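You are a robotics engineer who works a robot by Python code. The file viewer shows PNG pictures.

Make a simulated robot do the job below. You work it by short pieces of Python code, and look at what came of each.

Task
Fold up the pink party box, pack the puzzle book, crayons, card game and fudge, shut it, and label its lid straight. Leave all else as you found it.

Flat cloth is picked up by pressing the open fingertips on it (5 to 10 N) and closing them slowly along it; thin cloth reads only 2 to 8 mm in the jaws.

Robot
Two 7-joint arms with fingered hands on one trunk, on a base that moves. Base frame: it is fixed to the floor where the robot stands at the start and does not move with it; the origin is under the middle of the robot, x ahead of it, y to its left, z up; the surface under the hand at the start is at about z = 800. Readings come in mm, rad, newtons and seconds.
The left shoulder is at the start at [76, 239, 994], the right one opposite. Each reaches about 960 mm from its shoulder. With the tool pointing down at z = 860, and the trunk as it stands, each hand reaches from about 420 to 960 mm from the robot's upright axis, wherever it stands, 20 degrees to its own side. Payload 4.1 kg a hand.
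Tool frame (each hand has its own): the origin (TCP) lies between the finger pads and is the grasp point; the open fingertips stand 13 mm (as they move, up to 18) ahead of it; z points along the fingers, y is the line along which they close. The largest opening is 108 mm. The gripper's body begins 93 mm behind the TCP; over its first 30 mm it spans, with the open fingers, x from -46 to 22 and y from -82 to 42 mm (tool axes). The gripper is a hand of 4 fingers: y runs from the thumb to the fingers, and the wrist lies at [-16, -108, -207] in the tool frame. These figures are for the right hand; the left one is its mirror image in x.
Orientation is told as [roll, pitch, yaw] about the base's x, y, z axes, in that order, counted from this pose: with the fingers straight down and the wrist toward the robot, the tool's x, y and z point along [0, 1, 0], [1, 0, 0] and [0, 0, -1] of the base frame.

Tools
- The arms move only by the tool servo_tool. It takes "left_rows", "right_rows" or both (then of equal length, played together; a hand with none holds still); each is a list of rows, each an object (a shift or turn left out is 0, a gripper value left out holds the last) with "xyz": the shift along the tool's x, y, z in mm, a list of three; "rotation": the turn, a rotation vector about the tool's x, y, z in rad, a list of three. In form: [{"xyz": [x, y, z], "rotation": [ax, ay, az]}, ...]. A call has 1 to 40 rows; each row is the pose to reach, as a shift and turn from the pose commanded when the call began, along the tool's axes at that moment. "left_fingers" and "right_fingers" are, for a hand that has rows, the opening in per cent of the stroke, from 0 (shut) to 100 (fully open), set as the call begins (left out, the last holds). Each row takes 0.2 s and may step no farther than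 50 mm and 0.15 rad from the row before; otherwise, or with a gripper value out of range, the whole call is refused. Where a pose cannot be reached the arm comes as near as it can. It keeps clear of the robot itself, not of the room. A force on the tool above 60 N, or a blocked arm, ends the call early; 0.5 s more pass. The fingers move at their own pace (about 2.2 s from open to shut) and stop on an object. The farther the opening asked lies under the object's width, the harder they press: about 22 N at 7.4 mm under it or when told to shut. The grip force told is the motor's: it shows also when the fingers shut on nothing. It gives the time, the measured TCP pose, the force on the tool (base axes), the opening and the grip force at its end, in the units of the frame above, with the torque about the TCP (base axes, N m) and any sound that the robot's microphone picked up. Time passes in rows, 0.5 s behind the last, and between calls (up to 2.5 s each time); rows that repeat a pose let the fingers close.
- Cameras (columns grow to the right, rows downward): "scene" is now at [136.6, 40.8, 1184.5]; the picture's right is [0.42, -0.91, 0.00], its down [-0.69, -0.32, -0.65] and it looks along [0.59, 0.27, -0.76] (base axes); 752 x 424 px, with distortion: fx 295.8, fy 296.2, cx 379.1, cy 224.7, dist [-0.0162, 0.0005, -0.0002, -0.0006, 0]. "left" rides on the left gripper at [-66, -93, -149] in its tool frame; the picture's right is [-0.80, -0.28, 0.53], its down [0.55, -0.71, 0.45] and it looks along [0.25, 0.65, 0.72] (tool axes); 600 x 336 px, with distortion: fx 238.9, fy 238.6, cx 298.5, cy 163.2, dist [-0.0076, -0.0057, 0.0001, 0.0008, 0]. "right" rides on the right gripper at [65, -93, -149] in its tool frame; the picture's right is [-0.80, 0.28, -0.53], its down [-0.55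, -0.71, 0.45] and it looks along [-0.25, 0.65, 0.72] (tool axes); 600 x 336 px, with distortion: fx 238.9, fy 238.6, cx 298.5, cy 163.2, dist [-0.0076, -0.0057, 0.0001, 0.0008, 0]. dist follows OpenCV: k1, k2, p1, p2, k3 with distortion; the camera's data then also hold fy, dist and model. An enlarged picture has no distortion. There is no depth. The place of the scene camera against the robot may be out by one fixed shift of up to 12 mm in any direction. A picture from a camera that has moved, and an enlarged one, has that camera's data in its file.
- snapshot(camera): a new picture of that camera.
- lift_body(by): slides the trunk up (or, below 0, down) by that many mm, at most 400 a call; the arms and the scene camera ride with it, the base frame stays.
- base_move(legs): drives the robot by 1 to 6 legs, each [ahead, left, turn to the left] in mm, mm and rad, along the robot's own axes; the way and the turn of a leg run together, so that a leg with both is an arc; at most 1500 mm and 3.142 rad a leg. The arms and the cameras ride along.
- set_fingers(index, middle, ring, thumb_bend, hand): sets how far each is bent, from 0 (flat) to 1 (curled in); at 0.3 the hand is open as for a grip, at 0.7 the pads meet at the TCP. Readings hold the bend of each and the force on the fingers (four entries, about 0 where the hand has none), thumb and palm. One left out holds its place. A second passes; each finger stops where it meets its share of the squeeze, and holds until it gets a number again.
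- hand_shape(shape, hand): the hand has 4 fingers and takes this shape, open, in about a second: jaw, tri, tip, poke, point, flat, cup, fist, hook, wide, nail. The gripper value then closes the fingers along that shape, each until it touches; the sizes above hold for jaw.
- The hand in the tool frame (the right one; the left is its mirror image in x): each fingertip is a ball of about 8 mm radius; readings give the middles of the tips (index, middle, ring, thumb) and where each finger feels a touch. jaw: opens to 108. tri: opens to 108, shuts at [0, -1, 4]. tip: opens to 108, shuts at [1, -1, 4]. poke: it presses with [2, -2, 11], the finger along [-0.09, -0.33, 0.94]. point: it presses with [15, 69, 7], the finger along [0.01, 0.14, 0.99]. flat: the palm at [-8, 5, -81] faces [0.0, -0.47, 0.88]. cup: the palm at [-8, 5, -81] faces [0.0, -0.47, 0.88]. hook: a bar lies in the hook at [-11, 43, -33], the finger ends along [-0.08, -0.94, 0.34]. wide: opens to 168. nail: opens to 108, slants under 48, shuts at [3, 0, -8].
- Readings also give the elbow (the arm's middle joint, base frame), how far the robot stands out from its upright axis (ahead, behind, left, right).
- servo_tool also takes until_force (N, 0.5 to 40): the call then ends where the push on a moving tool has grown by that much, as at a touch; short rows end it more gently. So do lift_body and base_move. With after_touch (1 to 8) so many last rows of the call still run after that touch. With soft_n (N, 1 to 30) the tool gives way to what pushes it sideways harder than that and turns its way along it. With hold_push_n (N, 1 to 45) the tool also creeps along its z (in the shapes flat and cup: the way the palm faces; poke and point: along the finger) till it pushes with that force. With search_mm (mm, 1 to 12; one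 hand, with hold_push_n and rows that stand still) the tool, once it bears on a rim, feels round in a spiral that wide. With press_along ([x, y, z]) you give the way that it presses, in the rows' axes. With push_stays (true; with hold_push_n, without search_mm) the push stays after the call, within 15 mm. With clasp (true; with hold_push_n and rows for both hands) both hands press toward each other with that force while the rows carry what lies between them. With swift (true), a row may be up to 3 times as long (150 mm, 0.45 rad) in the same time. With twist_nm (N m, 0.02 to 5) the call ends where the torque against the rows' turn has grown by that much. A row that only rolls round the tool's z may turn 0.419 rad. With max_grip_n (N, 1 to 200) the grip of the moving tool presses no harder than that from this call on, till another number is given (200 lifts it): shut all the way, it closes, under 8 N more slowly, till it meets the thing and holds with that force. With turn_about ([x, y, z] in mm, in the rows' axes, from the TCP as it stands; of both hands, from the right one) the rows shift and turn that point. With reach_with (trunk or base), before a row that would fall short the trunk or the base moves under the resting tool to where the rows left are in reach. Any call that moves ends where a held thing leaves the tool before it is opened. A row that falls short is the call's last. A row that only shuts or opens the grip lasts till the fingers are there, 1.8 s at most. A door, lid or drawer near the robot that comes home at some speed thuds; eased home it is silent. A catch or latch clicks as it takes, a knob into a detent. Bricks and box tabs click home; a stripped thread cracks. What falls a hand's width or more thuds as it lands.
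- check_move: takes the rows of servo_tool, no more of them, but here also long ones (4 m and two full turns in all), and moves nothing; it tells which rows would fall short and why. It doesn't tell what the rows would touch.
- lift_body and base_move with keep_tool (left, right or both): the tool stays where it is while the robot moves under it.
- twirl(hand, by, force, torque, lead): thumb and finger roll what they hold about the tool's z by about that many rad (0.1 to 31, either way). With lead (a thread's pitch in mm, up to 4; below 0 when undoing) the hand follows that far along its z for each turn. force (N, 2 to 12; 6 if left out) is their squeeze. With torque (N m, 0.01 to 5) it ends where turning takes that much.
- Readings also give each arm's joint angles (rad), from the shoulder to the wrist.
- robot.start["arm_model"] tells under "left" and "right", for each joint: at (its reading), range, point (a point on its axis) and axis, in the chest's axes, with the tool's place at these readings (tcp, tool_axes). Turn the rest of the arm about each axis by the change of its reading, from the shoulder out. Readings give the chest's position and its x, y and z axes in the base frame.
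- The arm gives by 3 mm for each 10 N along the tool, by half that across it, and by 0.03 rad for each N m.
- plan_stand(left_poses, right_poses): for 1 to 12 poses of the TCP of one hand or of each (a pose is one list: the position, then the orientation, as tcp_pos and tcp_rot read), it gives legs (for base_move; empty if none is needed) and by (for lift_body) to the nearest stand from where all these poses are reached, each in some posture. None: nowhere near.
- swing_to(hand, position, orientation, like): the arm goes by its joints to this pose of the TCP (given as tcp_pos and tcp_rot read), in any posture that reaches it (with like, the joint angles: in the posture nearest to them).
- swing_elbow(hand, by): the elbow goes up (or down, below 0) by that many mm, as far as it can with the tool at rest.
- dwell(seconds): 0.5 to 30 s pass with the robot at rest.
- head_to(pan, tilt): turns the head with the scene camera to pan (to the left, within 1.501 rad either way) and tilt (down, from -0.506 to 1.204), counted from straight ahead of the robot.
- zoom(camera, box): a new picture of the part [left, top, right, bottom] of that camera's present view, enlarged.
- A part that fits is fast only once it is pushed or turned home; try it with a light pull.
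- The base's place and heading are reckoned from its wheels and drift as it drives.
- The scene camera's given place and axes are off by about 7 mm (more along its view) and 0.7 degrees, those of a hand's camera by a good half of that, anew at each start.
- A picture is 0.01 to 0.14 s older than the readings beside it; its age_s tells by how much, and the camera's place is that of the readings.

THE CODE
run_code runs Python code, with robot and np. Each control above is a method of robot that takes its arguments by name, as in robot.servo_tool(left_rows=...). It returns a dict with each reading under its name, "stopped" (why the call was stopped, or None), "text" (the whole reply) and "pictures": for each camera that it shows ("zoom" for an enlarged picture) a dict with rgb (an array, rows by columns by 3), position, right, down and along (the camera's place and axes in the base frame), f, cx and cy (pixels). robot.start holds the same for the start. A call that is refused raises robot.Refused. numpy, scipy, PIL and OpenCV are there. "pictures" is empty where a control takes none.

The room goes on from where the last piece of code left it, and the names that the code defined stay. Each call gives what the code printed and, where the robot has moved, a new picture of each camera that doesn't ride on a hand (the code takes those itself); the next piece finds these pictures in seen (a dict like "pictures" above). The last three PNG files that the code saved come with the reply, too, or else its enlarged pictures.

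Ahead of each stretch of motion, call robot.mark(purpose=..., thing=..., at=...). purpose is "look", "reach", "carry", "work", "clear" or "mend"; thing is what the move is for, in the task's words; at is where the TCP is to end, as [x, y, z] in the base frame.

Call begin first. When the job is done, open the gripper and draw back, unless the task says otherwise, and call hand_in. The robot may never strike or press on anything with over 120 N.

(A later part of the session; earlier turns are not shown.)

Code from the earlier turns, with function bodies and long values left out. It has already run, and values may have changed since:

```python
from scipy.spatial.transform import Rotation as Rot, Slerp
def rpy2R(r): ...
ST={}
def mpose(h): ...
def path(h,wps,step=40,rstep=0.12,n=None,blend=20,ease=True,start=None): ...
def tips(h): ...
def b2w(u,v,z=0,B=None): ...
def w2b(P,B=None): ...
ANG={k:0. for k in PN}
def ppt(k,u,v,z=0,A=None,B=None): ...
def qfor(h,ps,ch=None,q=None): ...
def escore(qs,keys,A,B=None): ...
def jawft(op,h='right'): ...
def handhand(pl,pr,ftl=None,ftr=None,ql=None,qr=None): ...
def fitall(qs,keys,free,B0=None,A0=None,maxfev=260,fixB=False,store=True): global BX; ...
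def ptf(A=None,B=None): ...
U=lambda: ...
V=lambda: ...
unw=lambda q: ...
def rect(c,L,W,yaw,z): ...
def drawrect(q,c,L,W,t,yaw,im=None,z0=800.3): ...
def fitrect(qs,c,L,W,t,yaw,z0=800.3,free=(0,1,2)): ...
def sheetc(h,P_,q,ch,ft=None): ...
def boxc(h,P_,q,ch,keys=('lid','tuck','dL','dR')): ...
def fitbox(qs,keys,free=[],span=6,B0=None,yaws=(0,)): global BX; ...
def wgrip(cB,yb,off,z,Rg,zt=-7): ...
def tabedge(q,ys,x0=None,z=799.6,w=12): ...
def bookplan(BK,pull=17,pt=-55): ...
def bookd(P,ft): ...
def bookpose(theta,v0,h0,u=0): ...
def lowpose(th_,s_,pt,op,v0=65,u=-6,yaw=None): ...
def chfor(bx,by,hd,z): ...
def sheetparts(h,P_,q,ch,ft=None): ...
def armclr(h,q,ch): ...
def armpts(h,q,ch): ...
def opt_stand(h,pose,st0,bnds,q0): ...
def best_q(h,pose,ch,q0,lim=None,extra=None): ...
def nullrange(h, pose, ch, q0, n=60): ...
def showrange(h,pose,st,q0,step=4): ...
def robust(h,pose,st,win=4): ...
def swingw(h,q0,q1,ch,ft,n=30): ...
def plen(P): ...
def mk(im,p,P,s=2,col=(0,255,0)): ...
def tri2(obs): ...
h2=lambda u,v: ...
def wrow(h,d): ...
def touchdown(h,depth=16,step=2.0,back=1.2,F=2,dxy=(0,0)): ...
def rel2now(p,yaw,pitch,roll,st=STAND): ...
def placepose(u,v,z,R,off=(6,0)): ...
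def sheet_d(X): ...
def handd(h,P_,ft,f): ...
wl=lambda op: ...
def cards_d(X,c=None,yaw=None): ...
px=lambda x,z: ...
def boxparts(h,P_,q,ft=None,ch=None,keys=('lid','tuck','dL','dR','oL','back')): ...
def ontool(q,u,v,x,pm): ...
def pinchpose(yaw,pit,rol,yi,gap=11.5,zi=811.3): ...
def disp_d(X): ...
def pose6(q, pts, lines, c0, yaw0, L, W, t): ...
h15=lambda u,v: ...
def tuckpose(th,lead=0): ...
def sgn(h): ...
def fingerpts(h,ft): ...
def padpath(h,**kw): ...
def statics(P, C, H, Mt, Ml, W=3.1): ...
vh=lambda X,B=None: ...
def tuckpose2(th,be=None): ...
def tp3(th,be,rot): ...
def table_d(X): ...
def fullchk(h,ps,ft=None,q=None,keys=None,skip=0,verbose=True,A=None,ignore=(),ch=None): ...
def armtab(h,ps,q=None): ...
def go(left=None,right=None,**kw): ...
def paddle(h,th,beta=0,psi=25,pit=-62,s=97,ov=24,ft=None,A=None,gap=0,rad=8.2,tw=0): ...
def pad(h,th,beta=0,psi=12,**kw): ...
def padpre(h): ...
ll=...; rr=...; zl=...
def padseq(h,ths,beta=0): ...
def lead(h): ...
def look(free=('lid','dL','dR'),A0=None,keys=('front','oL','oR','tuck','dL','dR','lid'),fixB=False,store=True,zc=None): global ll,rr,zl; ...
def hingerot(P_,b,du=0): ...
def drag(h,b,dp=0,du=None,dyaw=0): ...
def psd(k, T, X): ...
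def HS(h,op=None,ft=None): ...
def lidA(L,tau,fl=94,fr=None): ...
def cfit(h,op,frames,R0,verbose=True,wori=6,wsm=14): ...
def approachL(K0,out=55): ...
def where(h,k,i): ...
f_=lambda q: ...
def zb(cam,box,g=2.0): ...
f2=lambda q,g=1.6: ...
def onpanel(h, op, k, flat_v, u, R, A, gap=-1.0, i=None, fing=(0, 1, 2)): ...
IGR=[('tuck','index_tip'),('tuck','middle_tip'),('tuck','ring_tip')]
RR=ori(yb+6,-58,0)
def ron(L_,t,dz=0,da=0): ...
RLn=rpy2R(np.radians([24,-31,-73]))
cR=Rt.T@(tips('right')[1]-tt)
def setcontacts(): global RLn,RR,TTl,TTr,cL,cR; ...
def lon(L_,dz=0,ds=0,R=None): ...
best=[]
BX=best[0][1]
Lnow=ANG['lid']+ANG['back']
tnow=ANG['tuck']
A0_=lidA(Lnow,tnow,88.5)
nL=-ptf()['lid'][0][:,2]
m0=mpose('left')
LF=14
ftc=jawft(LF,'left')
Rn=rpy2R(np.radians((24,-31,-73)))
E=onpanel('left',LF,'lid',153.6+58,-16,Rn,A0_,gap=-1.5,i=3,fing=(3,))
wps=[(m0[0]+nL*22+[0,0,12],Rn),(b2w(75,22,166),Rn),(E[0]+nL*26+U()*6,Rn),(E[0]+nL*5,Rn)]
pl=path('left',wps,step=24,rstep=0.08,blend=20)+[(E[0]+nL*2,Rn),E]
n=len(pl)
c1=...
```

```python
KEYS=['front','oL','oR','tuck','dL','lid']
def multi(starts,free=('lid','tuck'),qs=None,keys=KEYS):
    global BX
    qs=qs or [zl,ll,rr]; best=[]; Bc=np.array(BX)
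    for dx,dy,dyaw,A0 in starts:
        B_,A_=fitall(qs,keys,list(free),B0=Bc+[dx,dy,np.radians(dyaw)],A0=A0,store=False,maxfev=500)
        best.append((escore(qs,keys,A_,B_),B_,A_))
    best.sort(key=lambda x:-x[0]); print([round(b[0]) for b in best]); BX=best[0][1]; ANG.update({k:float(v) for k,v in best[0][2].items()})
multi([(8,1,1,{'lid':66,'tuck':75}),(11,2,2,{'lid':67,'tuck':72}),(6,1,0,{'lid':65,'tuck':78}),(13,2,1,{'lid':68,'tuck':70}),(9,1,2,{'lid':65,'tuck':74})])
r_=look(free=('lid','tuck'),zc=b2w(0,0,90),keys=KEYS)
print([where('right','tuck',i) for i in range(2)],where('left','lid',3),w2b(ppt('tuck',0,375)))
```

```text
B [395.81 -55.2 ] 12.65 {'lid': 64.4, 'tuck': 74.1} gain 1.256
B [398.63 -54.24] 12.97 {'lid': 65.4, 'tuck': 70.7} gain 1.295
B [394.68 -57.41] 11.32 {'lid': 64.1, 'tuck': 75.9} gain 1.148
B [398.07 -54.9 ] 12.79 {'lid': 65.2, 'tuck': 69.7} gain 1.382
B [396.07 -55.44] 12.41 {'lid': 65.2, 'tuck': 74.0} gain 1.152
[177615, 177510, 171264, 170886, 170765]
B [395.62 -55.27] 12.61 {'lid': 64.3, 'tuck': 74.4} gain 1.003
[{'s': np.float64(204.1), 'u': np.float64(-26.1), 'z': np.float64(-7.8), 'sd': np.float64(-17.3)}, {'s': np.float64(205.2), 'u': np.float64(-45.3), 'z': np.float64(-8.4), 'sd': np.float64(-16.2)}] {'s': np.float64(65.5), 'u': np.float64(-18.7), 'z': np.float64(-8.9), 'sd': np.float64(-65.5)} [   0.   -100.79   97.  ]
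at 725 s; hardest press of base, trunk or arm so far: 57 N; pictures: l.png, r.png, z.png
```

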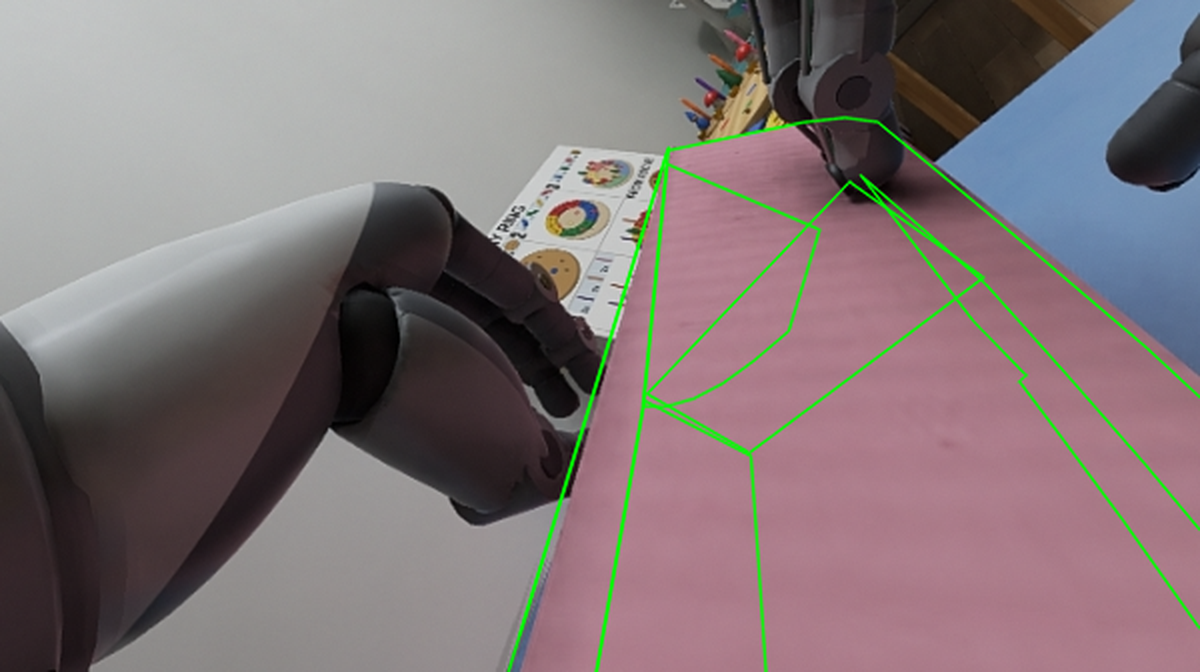

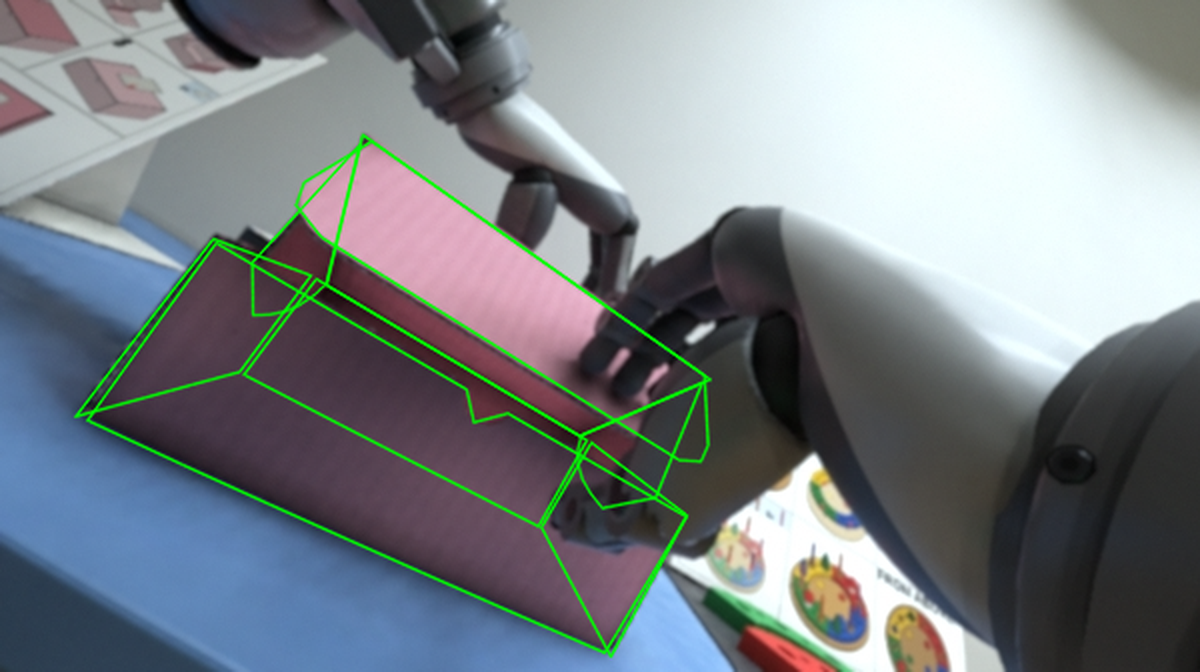

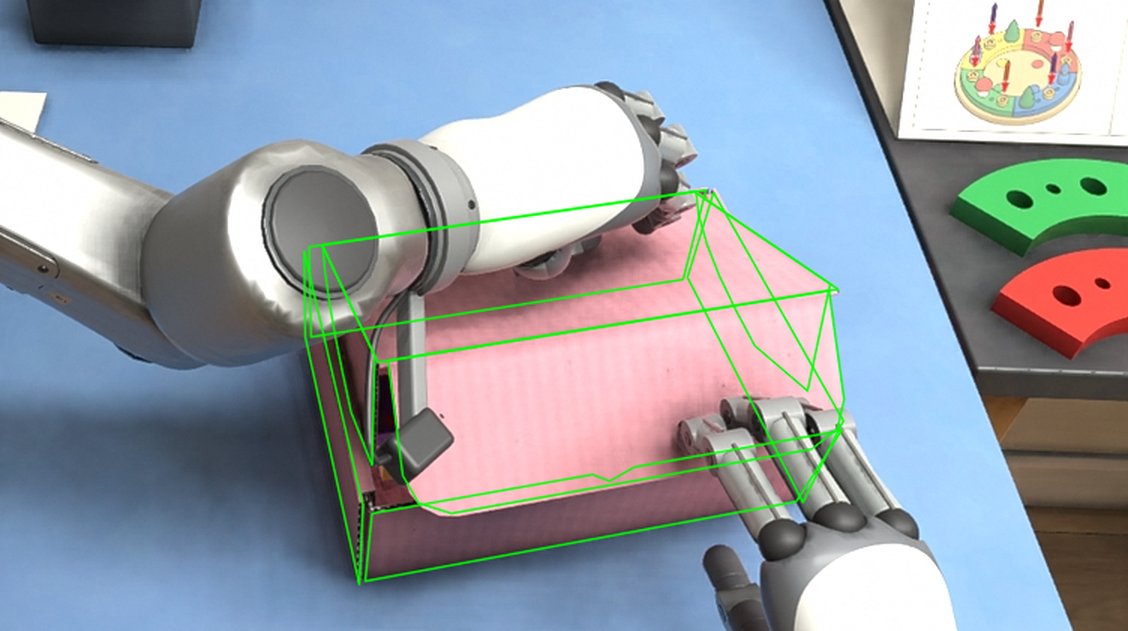

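```python
yb=np.degrees(BX[2]); Lnow=ANG['lid']+ANG['back']; tnow=ANG['tuck']
setcontacts(); print(cR)
n=8; f=np.arange(1,n+1)/n; f=f-0.2*np.sin(2*np.pi*f)/(2*np.pi)
ts=tnow+(104-tnow)*f
pr=[ron(Lnow,t,1.5*ff,-7*ff) for t,ff in zip(ts,f)]
Aseq=[lidA(Lnow,t,88.3) for t in ts]
c2=fullchk('right',pr,A=Aseq,ignore=IGR); print(handhand(mpose('left'),pr[-1],ql=np.array(ST['left_joint angles'])))
print([np.round(w2b(ppt('tuck',0,375,0,A))[1:]).tolist() for A in Aseq],[p[0].round().tolist() for p in pr])
assert c2>=3
robot.mark(purpose='work',thing='tuck flap of the pink party box',at=pr[-1][0].round().tolist())
r=go(right=pr)
print(ST['left_contact_force'],ST['left_finger forces'])
ANG['tuck']=100
r_=look(free=('lid','tuck'),zc=b2w(0,0,90),keys=KEYS)
print([where('right','tuck',i) for i in range(2)],where('left','lid',3),w2b(ppt('tuck',0,375)))
```

```text
[358.84 -45.35  -8.35]
   right 8 err 0.0 mg 0.3 [(6, 'tuck', 'index', 7), (13, 'front', 'thumb_tip', 7), (27, 'lid', 'ring', 7), (43, 'dR', 'ring_tip', 7), (45, 'table', 'thumb_tip', 7)] q [ 0.37  0.98 -1.44  2.12 -1.28 -1.3   1.98]
(73.7, 'thumb', 'index_tip')
[[-98.0, 94.0], [-95.0, 92.0], [-91.0, 89.0], [-86.0, 86.0], [-81.0, 84.0], [-77.0, 82.0], [-73.0, 80.0], [-69.0, 79.0]] [[293.0, -114.0, 892.0], [296.0, -113.0, 890.0], [299.0, -113.0, 888.0], [303.0, -112.0, 886.0], [307.0, -111.0, 885.0], [310.0, -110.0, 884.0], [313.0, -109.0, 883.0], [316.0, -109.0, 883.0]]
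t=726.7 stopped=None
 right: p=[ 313.8 -109.3  882.7] rpy=[ -0.3 -58.   11.3] F=[-3.6, 0.2, -1.2] M=[-0.03, -0.06, 0.1] w=47.0 g=0.1 ff=[4.3, 0.0, 0.0, 0.1, 0.0, 0.1]
  >left_touch: [-, -, -, [-2.7, -19.7, 13.6]]
  >right_touch: [[12.9, 31.1, 12.6], -, -, -]
[3.3, 0.9, 4.6] [0.1, 0.0, 0.0, 0.0, 4.9, 0.1]
B [397.34 -55.41] 12.35 {'lid': 65.8, 'tuck': 101.3} gain 1.157
[{'s': np.float64(196.2), 'u': np.float64(-26.3), 'z': np.float64(-8.1), 'sd': np.float64(-25.2)}, {'s': np.float64(194.1), 'u': np.float64(-44.8), 'z': np.float64(-7.6), 'sd': np.float64(-27.3)}] {'s': np.float64(67.0), 'u': np.float64(-18.4), 'z': np.float64(-8.6), 'sd': np.float64(-67.0)} [ -0.   -72.61  76.23]
at 727 s; hardest press of base, trunk or arm so far: 57 N; pictures: scene, l.png, r.png, z.png
```

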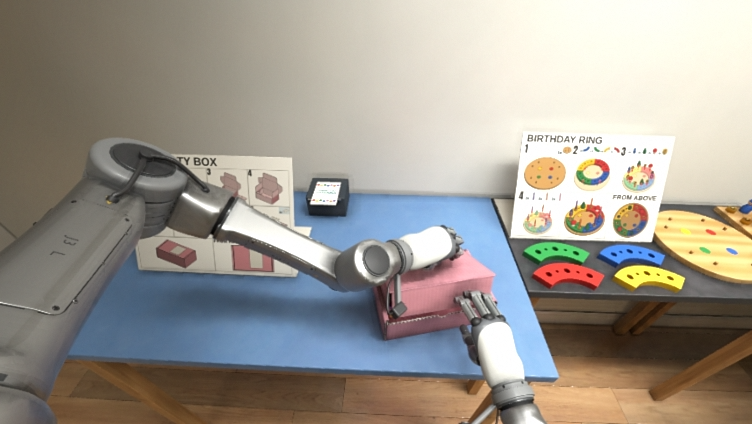

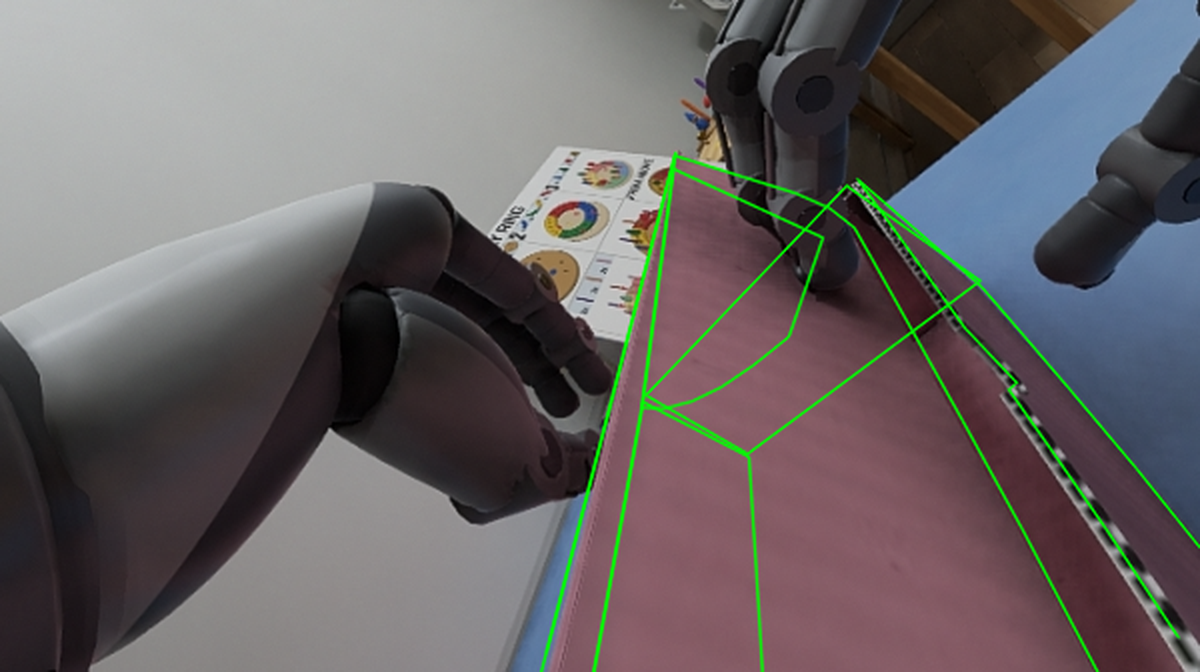

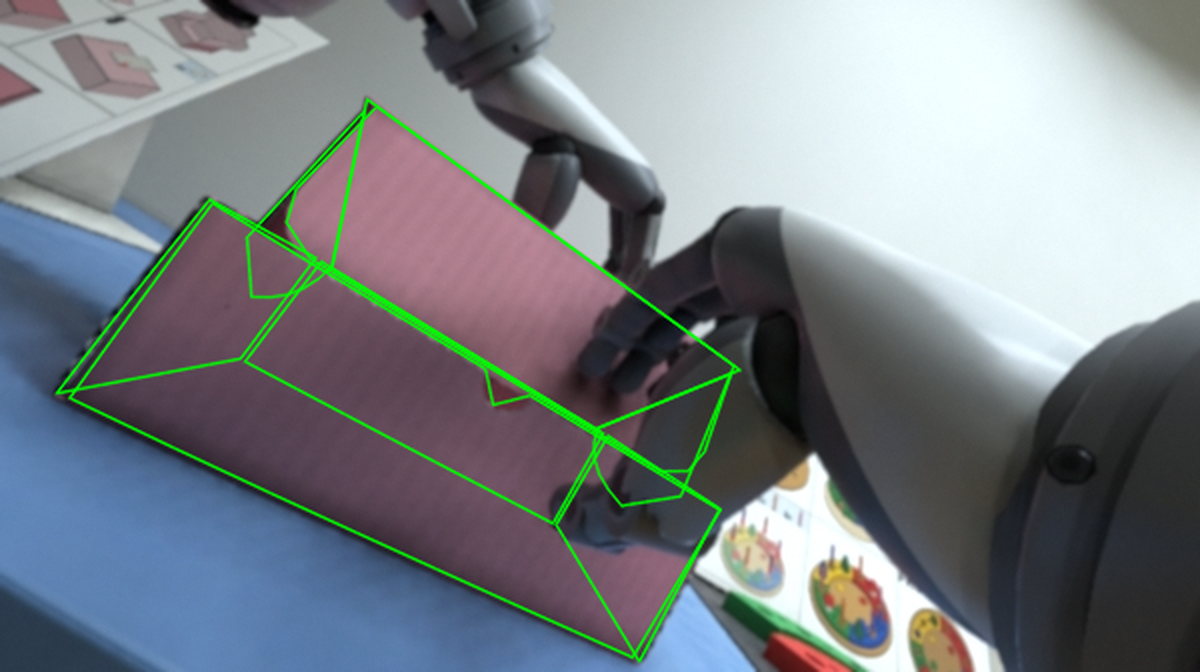

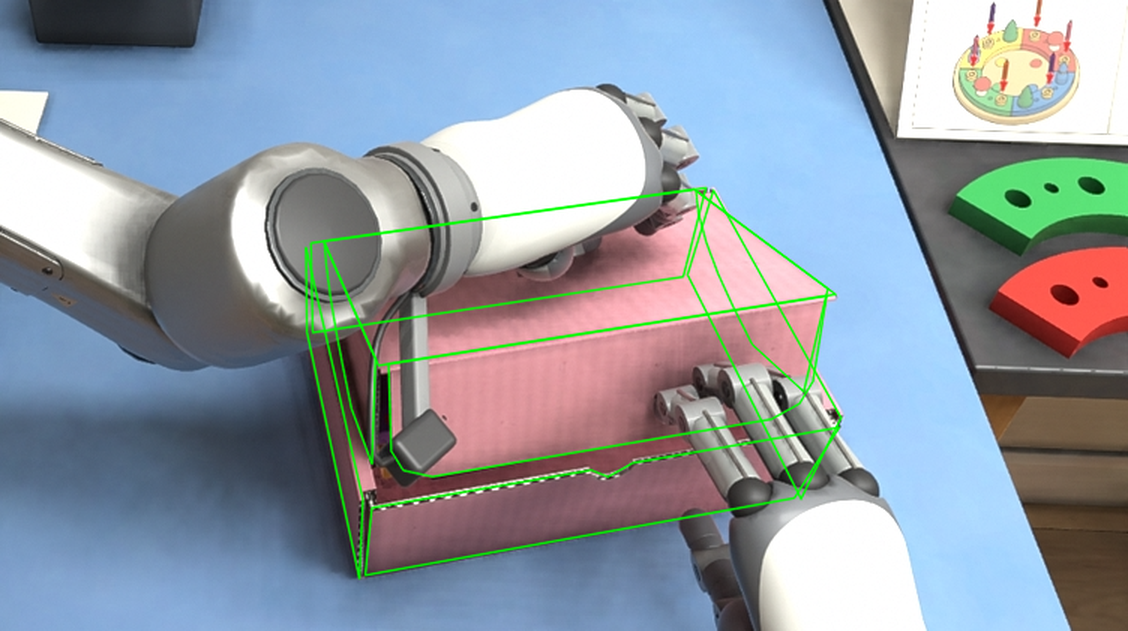

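```python
yb=np.degrees(BX[2]); Lnow=ANG['lid']+ANG['back']; tnow=ANG['tuck']
setcontacts()
Rt,tt=ptf()['lid']; cL=Rt.T@(tips('left')[3]-tt); TTl=RLn.T@(tips('left')[3]-mpose('left')[0])
Ls=[154,156,158,159.6,161.5,164,166.5,168.5,170]
pl=[lon(L_,min(2.0,0.7*(i+1))) for i,L_ in enumerate(Ls)]
pr=[ron(L_-0.6,t,0,da) for L_,t,da in zip(Ls[:4],(101.3,101.2,101,100.5),(0,-0.5,-1,-1.5))]
pe=pr[-1][0]
pr+=[(pe-V()*d+[0,0,z],RR) for d,z in((5,0.5),(14,3),(24,9),(31,17),(34,22))]
Aseq=[lidA(L_-0.6,t,88.3) for L_,t in zip(Ls,(101,101,101,100,96,95,94,93,92))]
c1=fullchk('left',pl,A=Aseq,ignore=[('lid','thumb')]); c2=fullchk('right',pr,A=Aseq,ignore=IGR)
assert c1>=3 and c2>=1
robot.mark(purpose='work',thing='lid of the pink party box',at=pl[-1][0].round().tolist())
r=go(left=pl,right=pr,okstop=True)
print(r['text'][-300:] if 'heard' in r['text'] else '')
ANG['lid']=169-ANG['back']; ANG['tuck']=92
r_=look(free=('lid','tuck'),zc=b2w(0,0,70),keys=KEYS)
print(where('left','lid',3),w2b(ppt('tuck',0,375)))
```

```text
left 9 err 0.001 mg 0.62 [(5, 'lid', 'index_tip', 3), (35, 'tuck', 'thumb', 0), (41, 'dL', 'wrist', 0), (51, 'back', 'ring_tip', 8), (55, 'dR', 'index_tip', 8)] q [ 1.39  0.57 -1.92  1.79 -0.61 -0.66  1.83]
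   right 9 err 0.002 mg 0.31 [(3, 'front', 'index_tip', 4), (7, 'tuck', 'index', 3), (23, 'lid', 'ring', 4), (30, 'table', 'thumb_tip', 3), (44, 'dR', 'ring_tip', 0)] q [ 0.31  1.01 -1.48  2.18 -1.35 -1.34  1.97]
t=729.7 stopped=None
 left: p=[420.2 -81.9 907.4] rpy=[ 24.6 -30.7 -73.3] F=[1.6, -1.2, 3.4] M=[0.05, -0.06, 0.0] w=17.6 g=0.1 ff=[0.1, 0.0, 0.0, 0.1, 4.0, 0.0]
 right: p=[ 279.  -116.1  889.4] rpy=[ -0.2 -57.8  11.2] F=[-0.2, 0.1, 0.0] M=[0.0, -0.04, -0.02] w=47.9 g=0.0 ff=[0.0, 0.0, 0.0, 0.1, 0.0, 0.0]
  >left_touch: [-, -, -, [-3.2, -19.4, 13.9]]

B [397.89 -54.85] 12.86 {'lid': 83.2, 'tuck': 88.2} gain 1.053
{'s': np.float64(66.9), 'u': np.float64(-18.2), 'z': np.float64(-6.4), 'sd': np.float64(-66.9)} [ -0.   -81.96  31.83]
at 730 s; hardest press of base, trunk or arm so far: 57 N; pictures: scene, l.png, r.png, z.png
```

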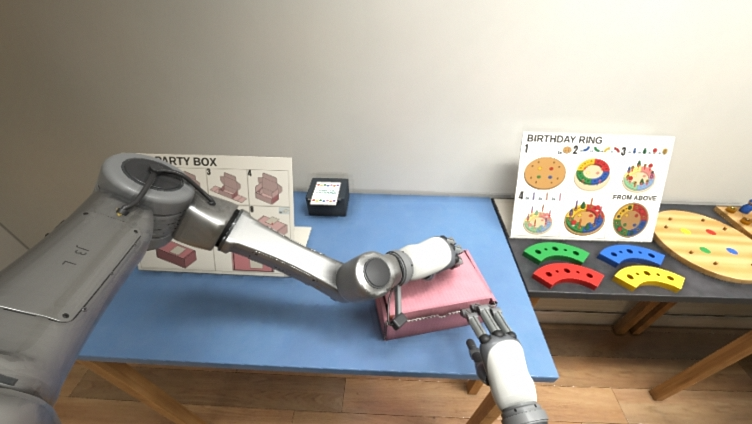

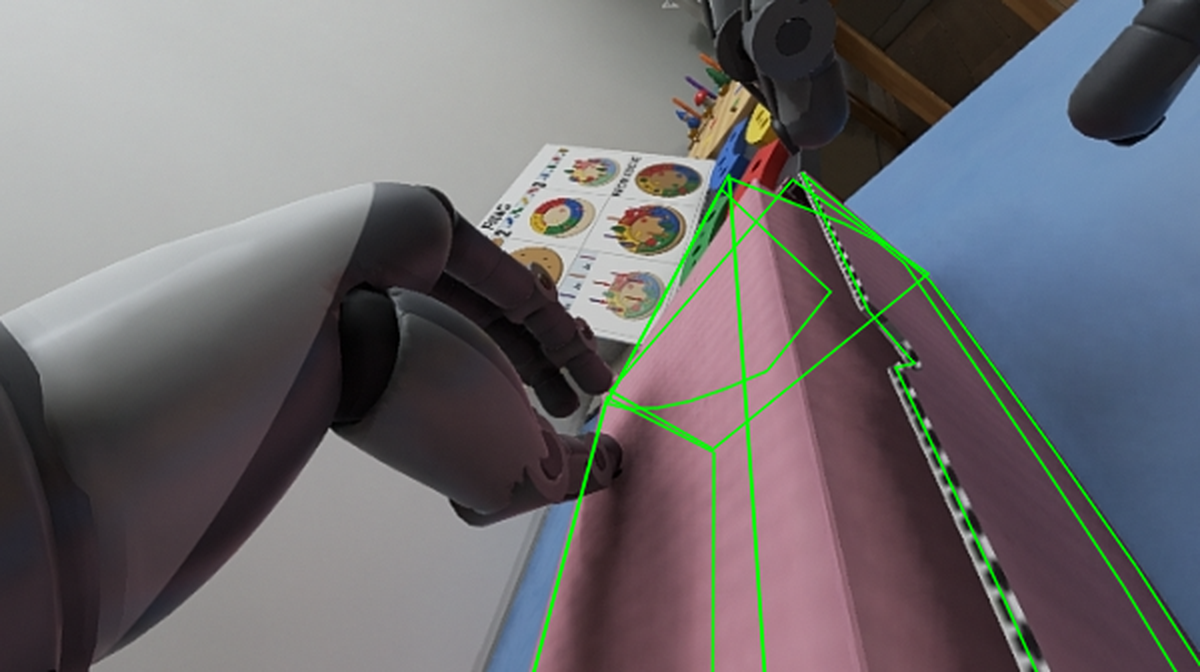

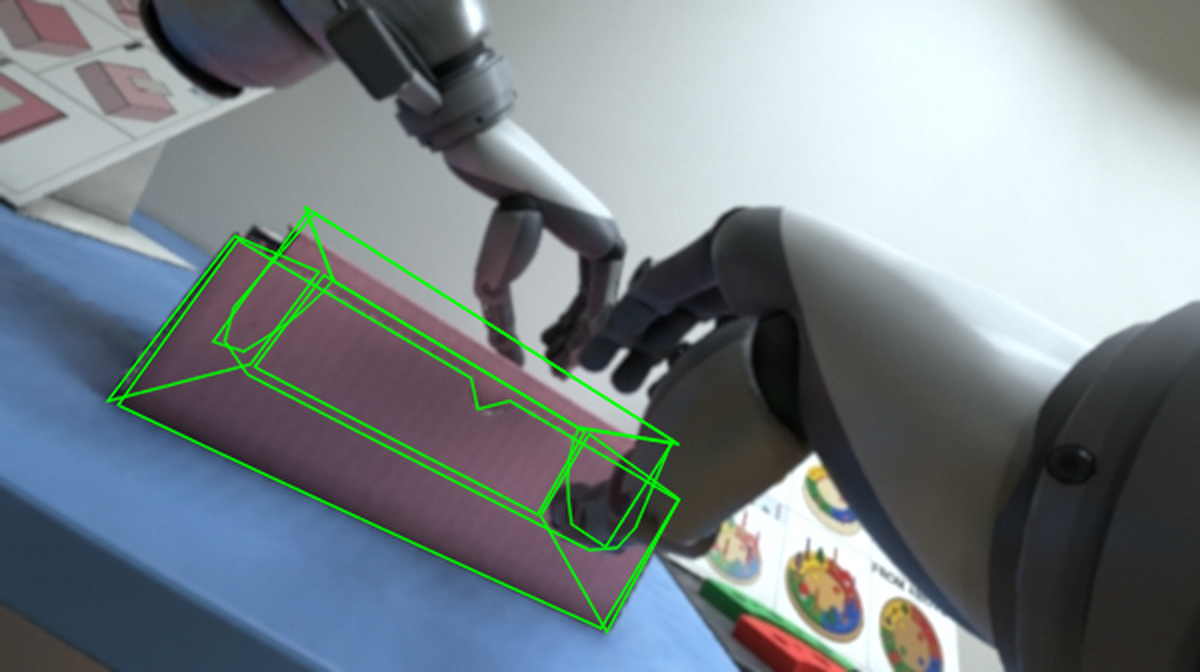

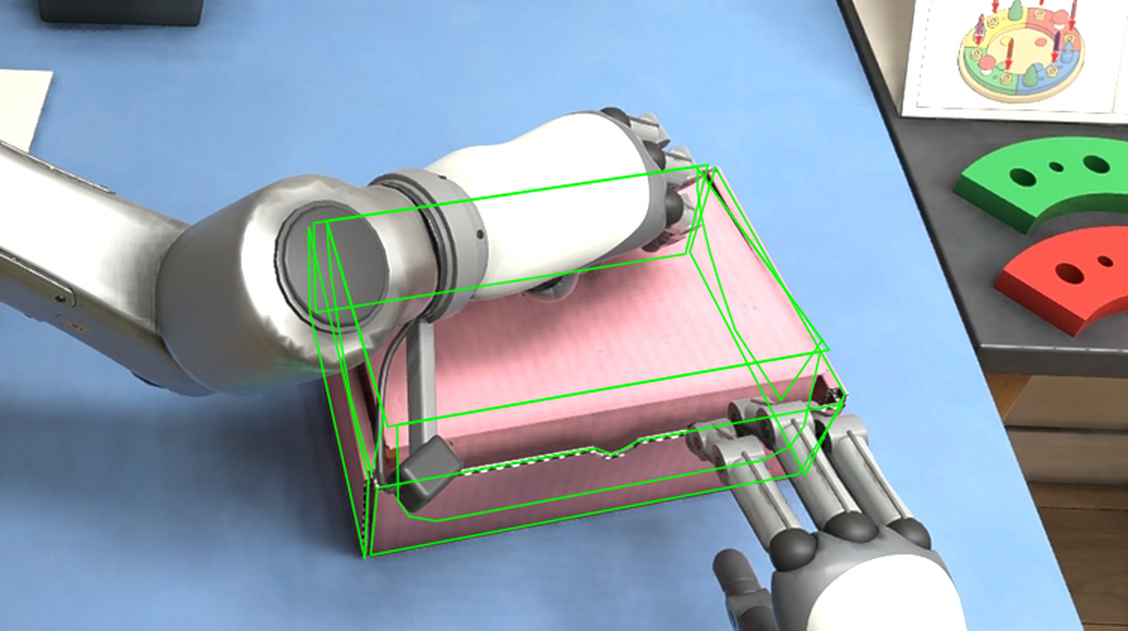

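```python
ANG['lid']=174.5-ANG['back']; ANG['tuck']=85
r_=look(free=('lid','back'),zc=b2w(0,0,70),keys=('front','oL','oR','lid'))
Lnow=ANG['lid']+ANG['back']; print(Lnow,where('left','lid',3),w2b(ppt('lid',0,304.2)),w2b(tips('left')[3]))
```

```text
B [398.44 -55.78] 12.59 {'lid': 84.4, 'back': 89.9} gain 1.089
174.33404299041257 {'s': np.float64(62.6), 'u': np.float64(-17.1), 'z': np.float64(-11.6), 'sd': np.float64(-62.6)} [ -0.   -73.06  90.27] [-17.07  15.68  93.1 ]
at 730 s; hardest press of base, trunk or arm so far: 57 N; pictures: l.png, r.png, z.png
```

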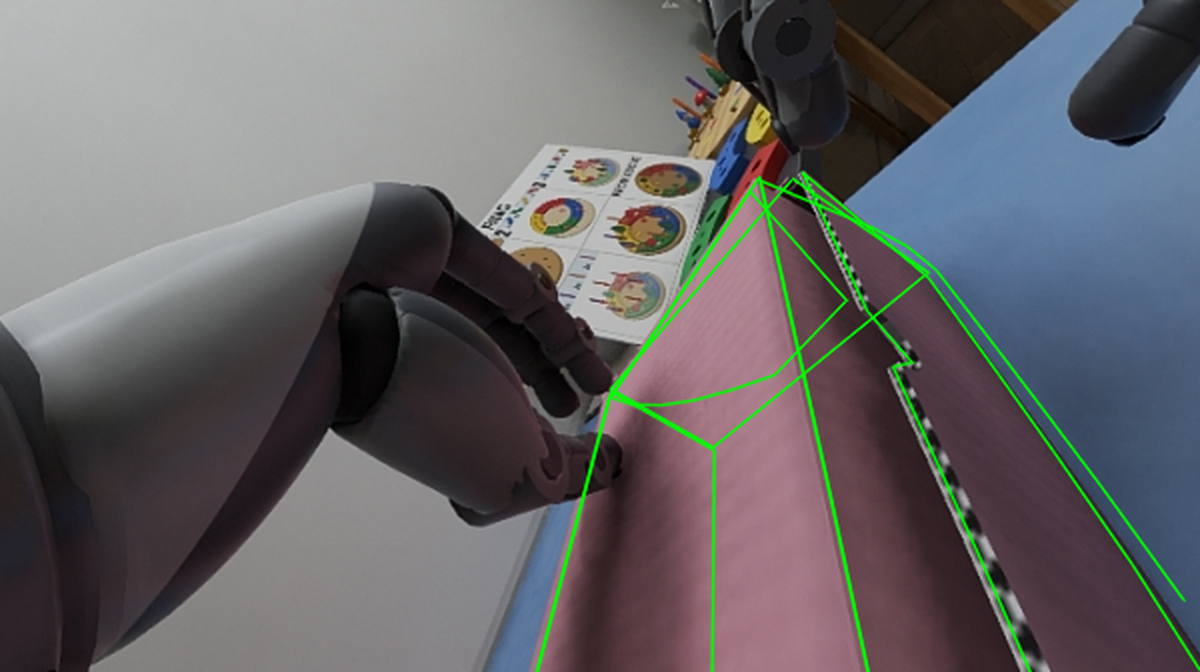

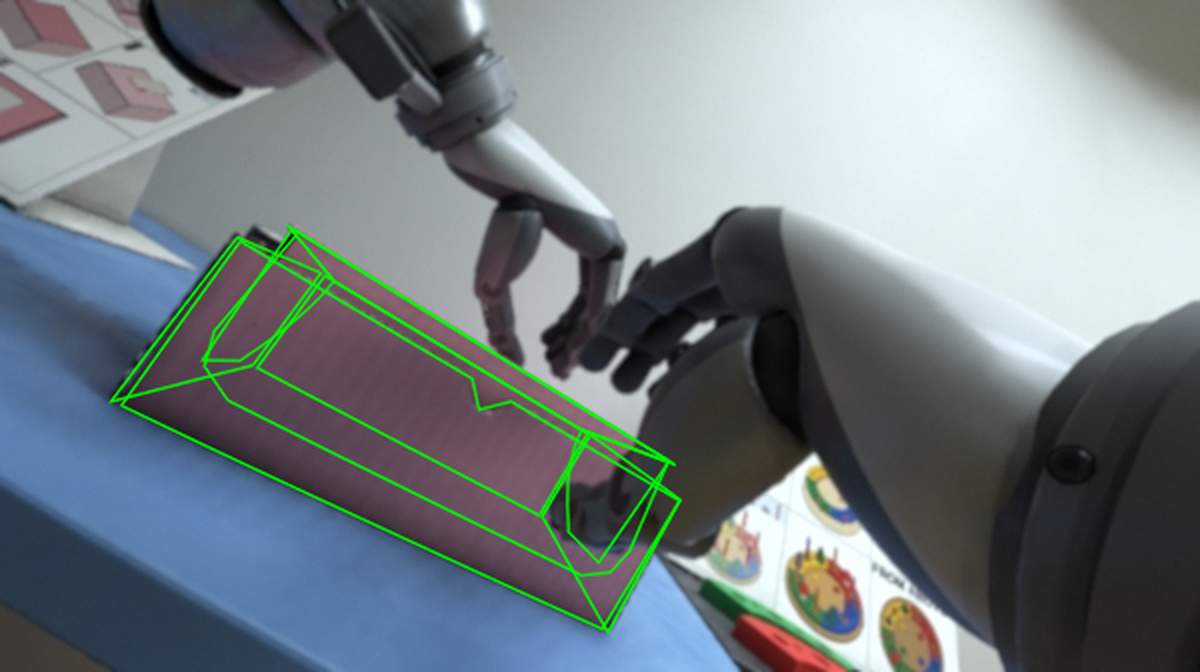

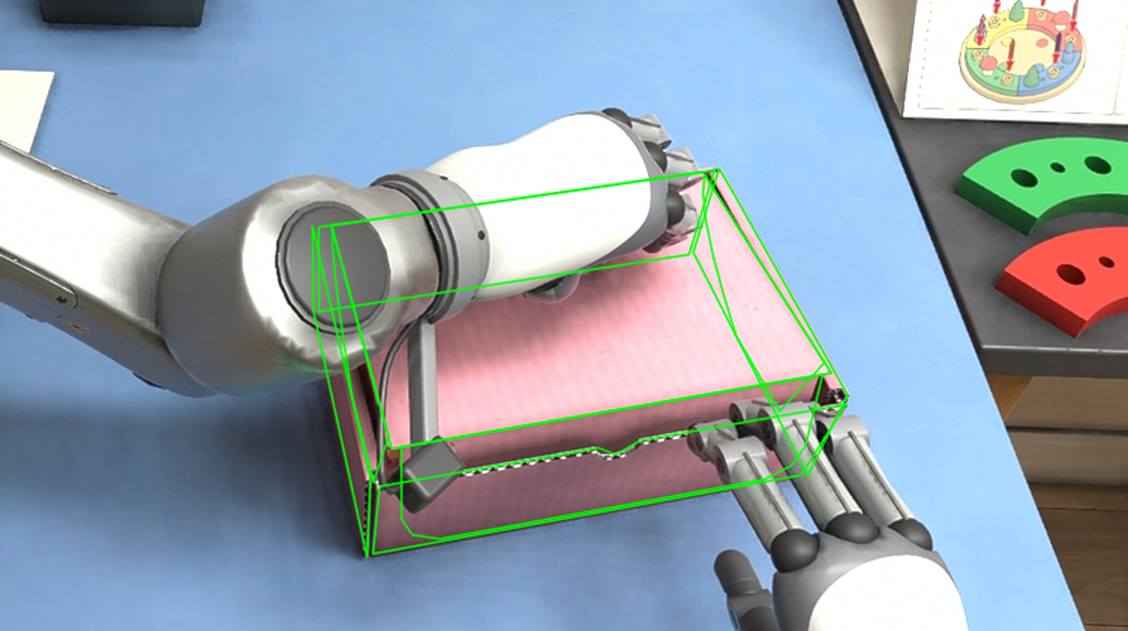

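```python
m0=mpose('left')
pl=[(m0[0]+np.array([0,0,-2.0*(i+1)])-V()*0.15*(i+1),m0[1]) for i in range(7)]
robot.mark(purpose='work',thing='lid of the pink party box, press home',at=pl[-1][0].round().tolist())
r=go(left=pl,until_force=8,okstop=True)
print([l for l in r['text'].split('\n') if 'heard' in l])
ANG['lid']=180-ANG['back']
r_=look(free=('lid','back'),zc=b2w(0,0,70),keys=('front','oL','oR','lid'))
Lnow=ANG['lid']+ANG['back']; print(Lnow,where('left','lid',3),w2b(ppt('lid',0,304.2)),w2b(tips('left')[3]))
```

```text
t=731.7 stopped=stopped in row 7 (left hand): the force on the tool changed by as much as was asked; the commanded pose now lies on the row's line, as far along as the tool got
 left: p=[418.  -82.1 900. ] rpy=[ 24.4 -30.6 -73.2] F=[-1.1, 0.3, 5.4] M=[0.07, 0.07, -0.02] w=15.1 g=0.0 ff=[0.0, 0.0, 0.0, 0.0, 4.7, 0.1]
  >left_touch: [-, -, -, [-3.6, -20.3, 12.7]]
[]
B [397.22 -54.8 ] 12.73 {'lid': 91.6, 'back': 89.6} gain 1.096
181.12858904836037 {'s': np.float64(62.0), 'u': np.float64(-18.0), 'z': np.float64(-10.3), 'sd': np.float64(-62.0)} [ -0.   -73.27  72.43] [-18.02  15.11  84.47]
at 732 s; hardest press of base, trunk or arm so far: 57 N; pictures: scene, l.png, r.png, z.png
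```

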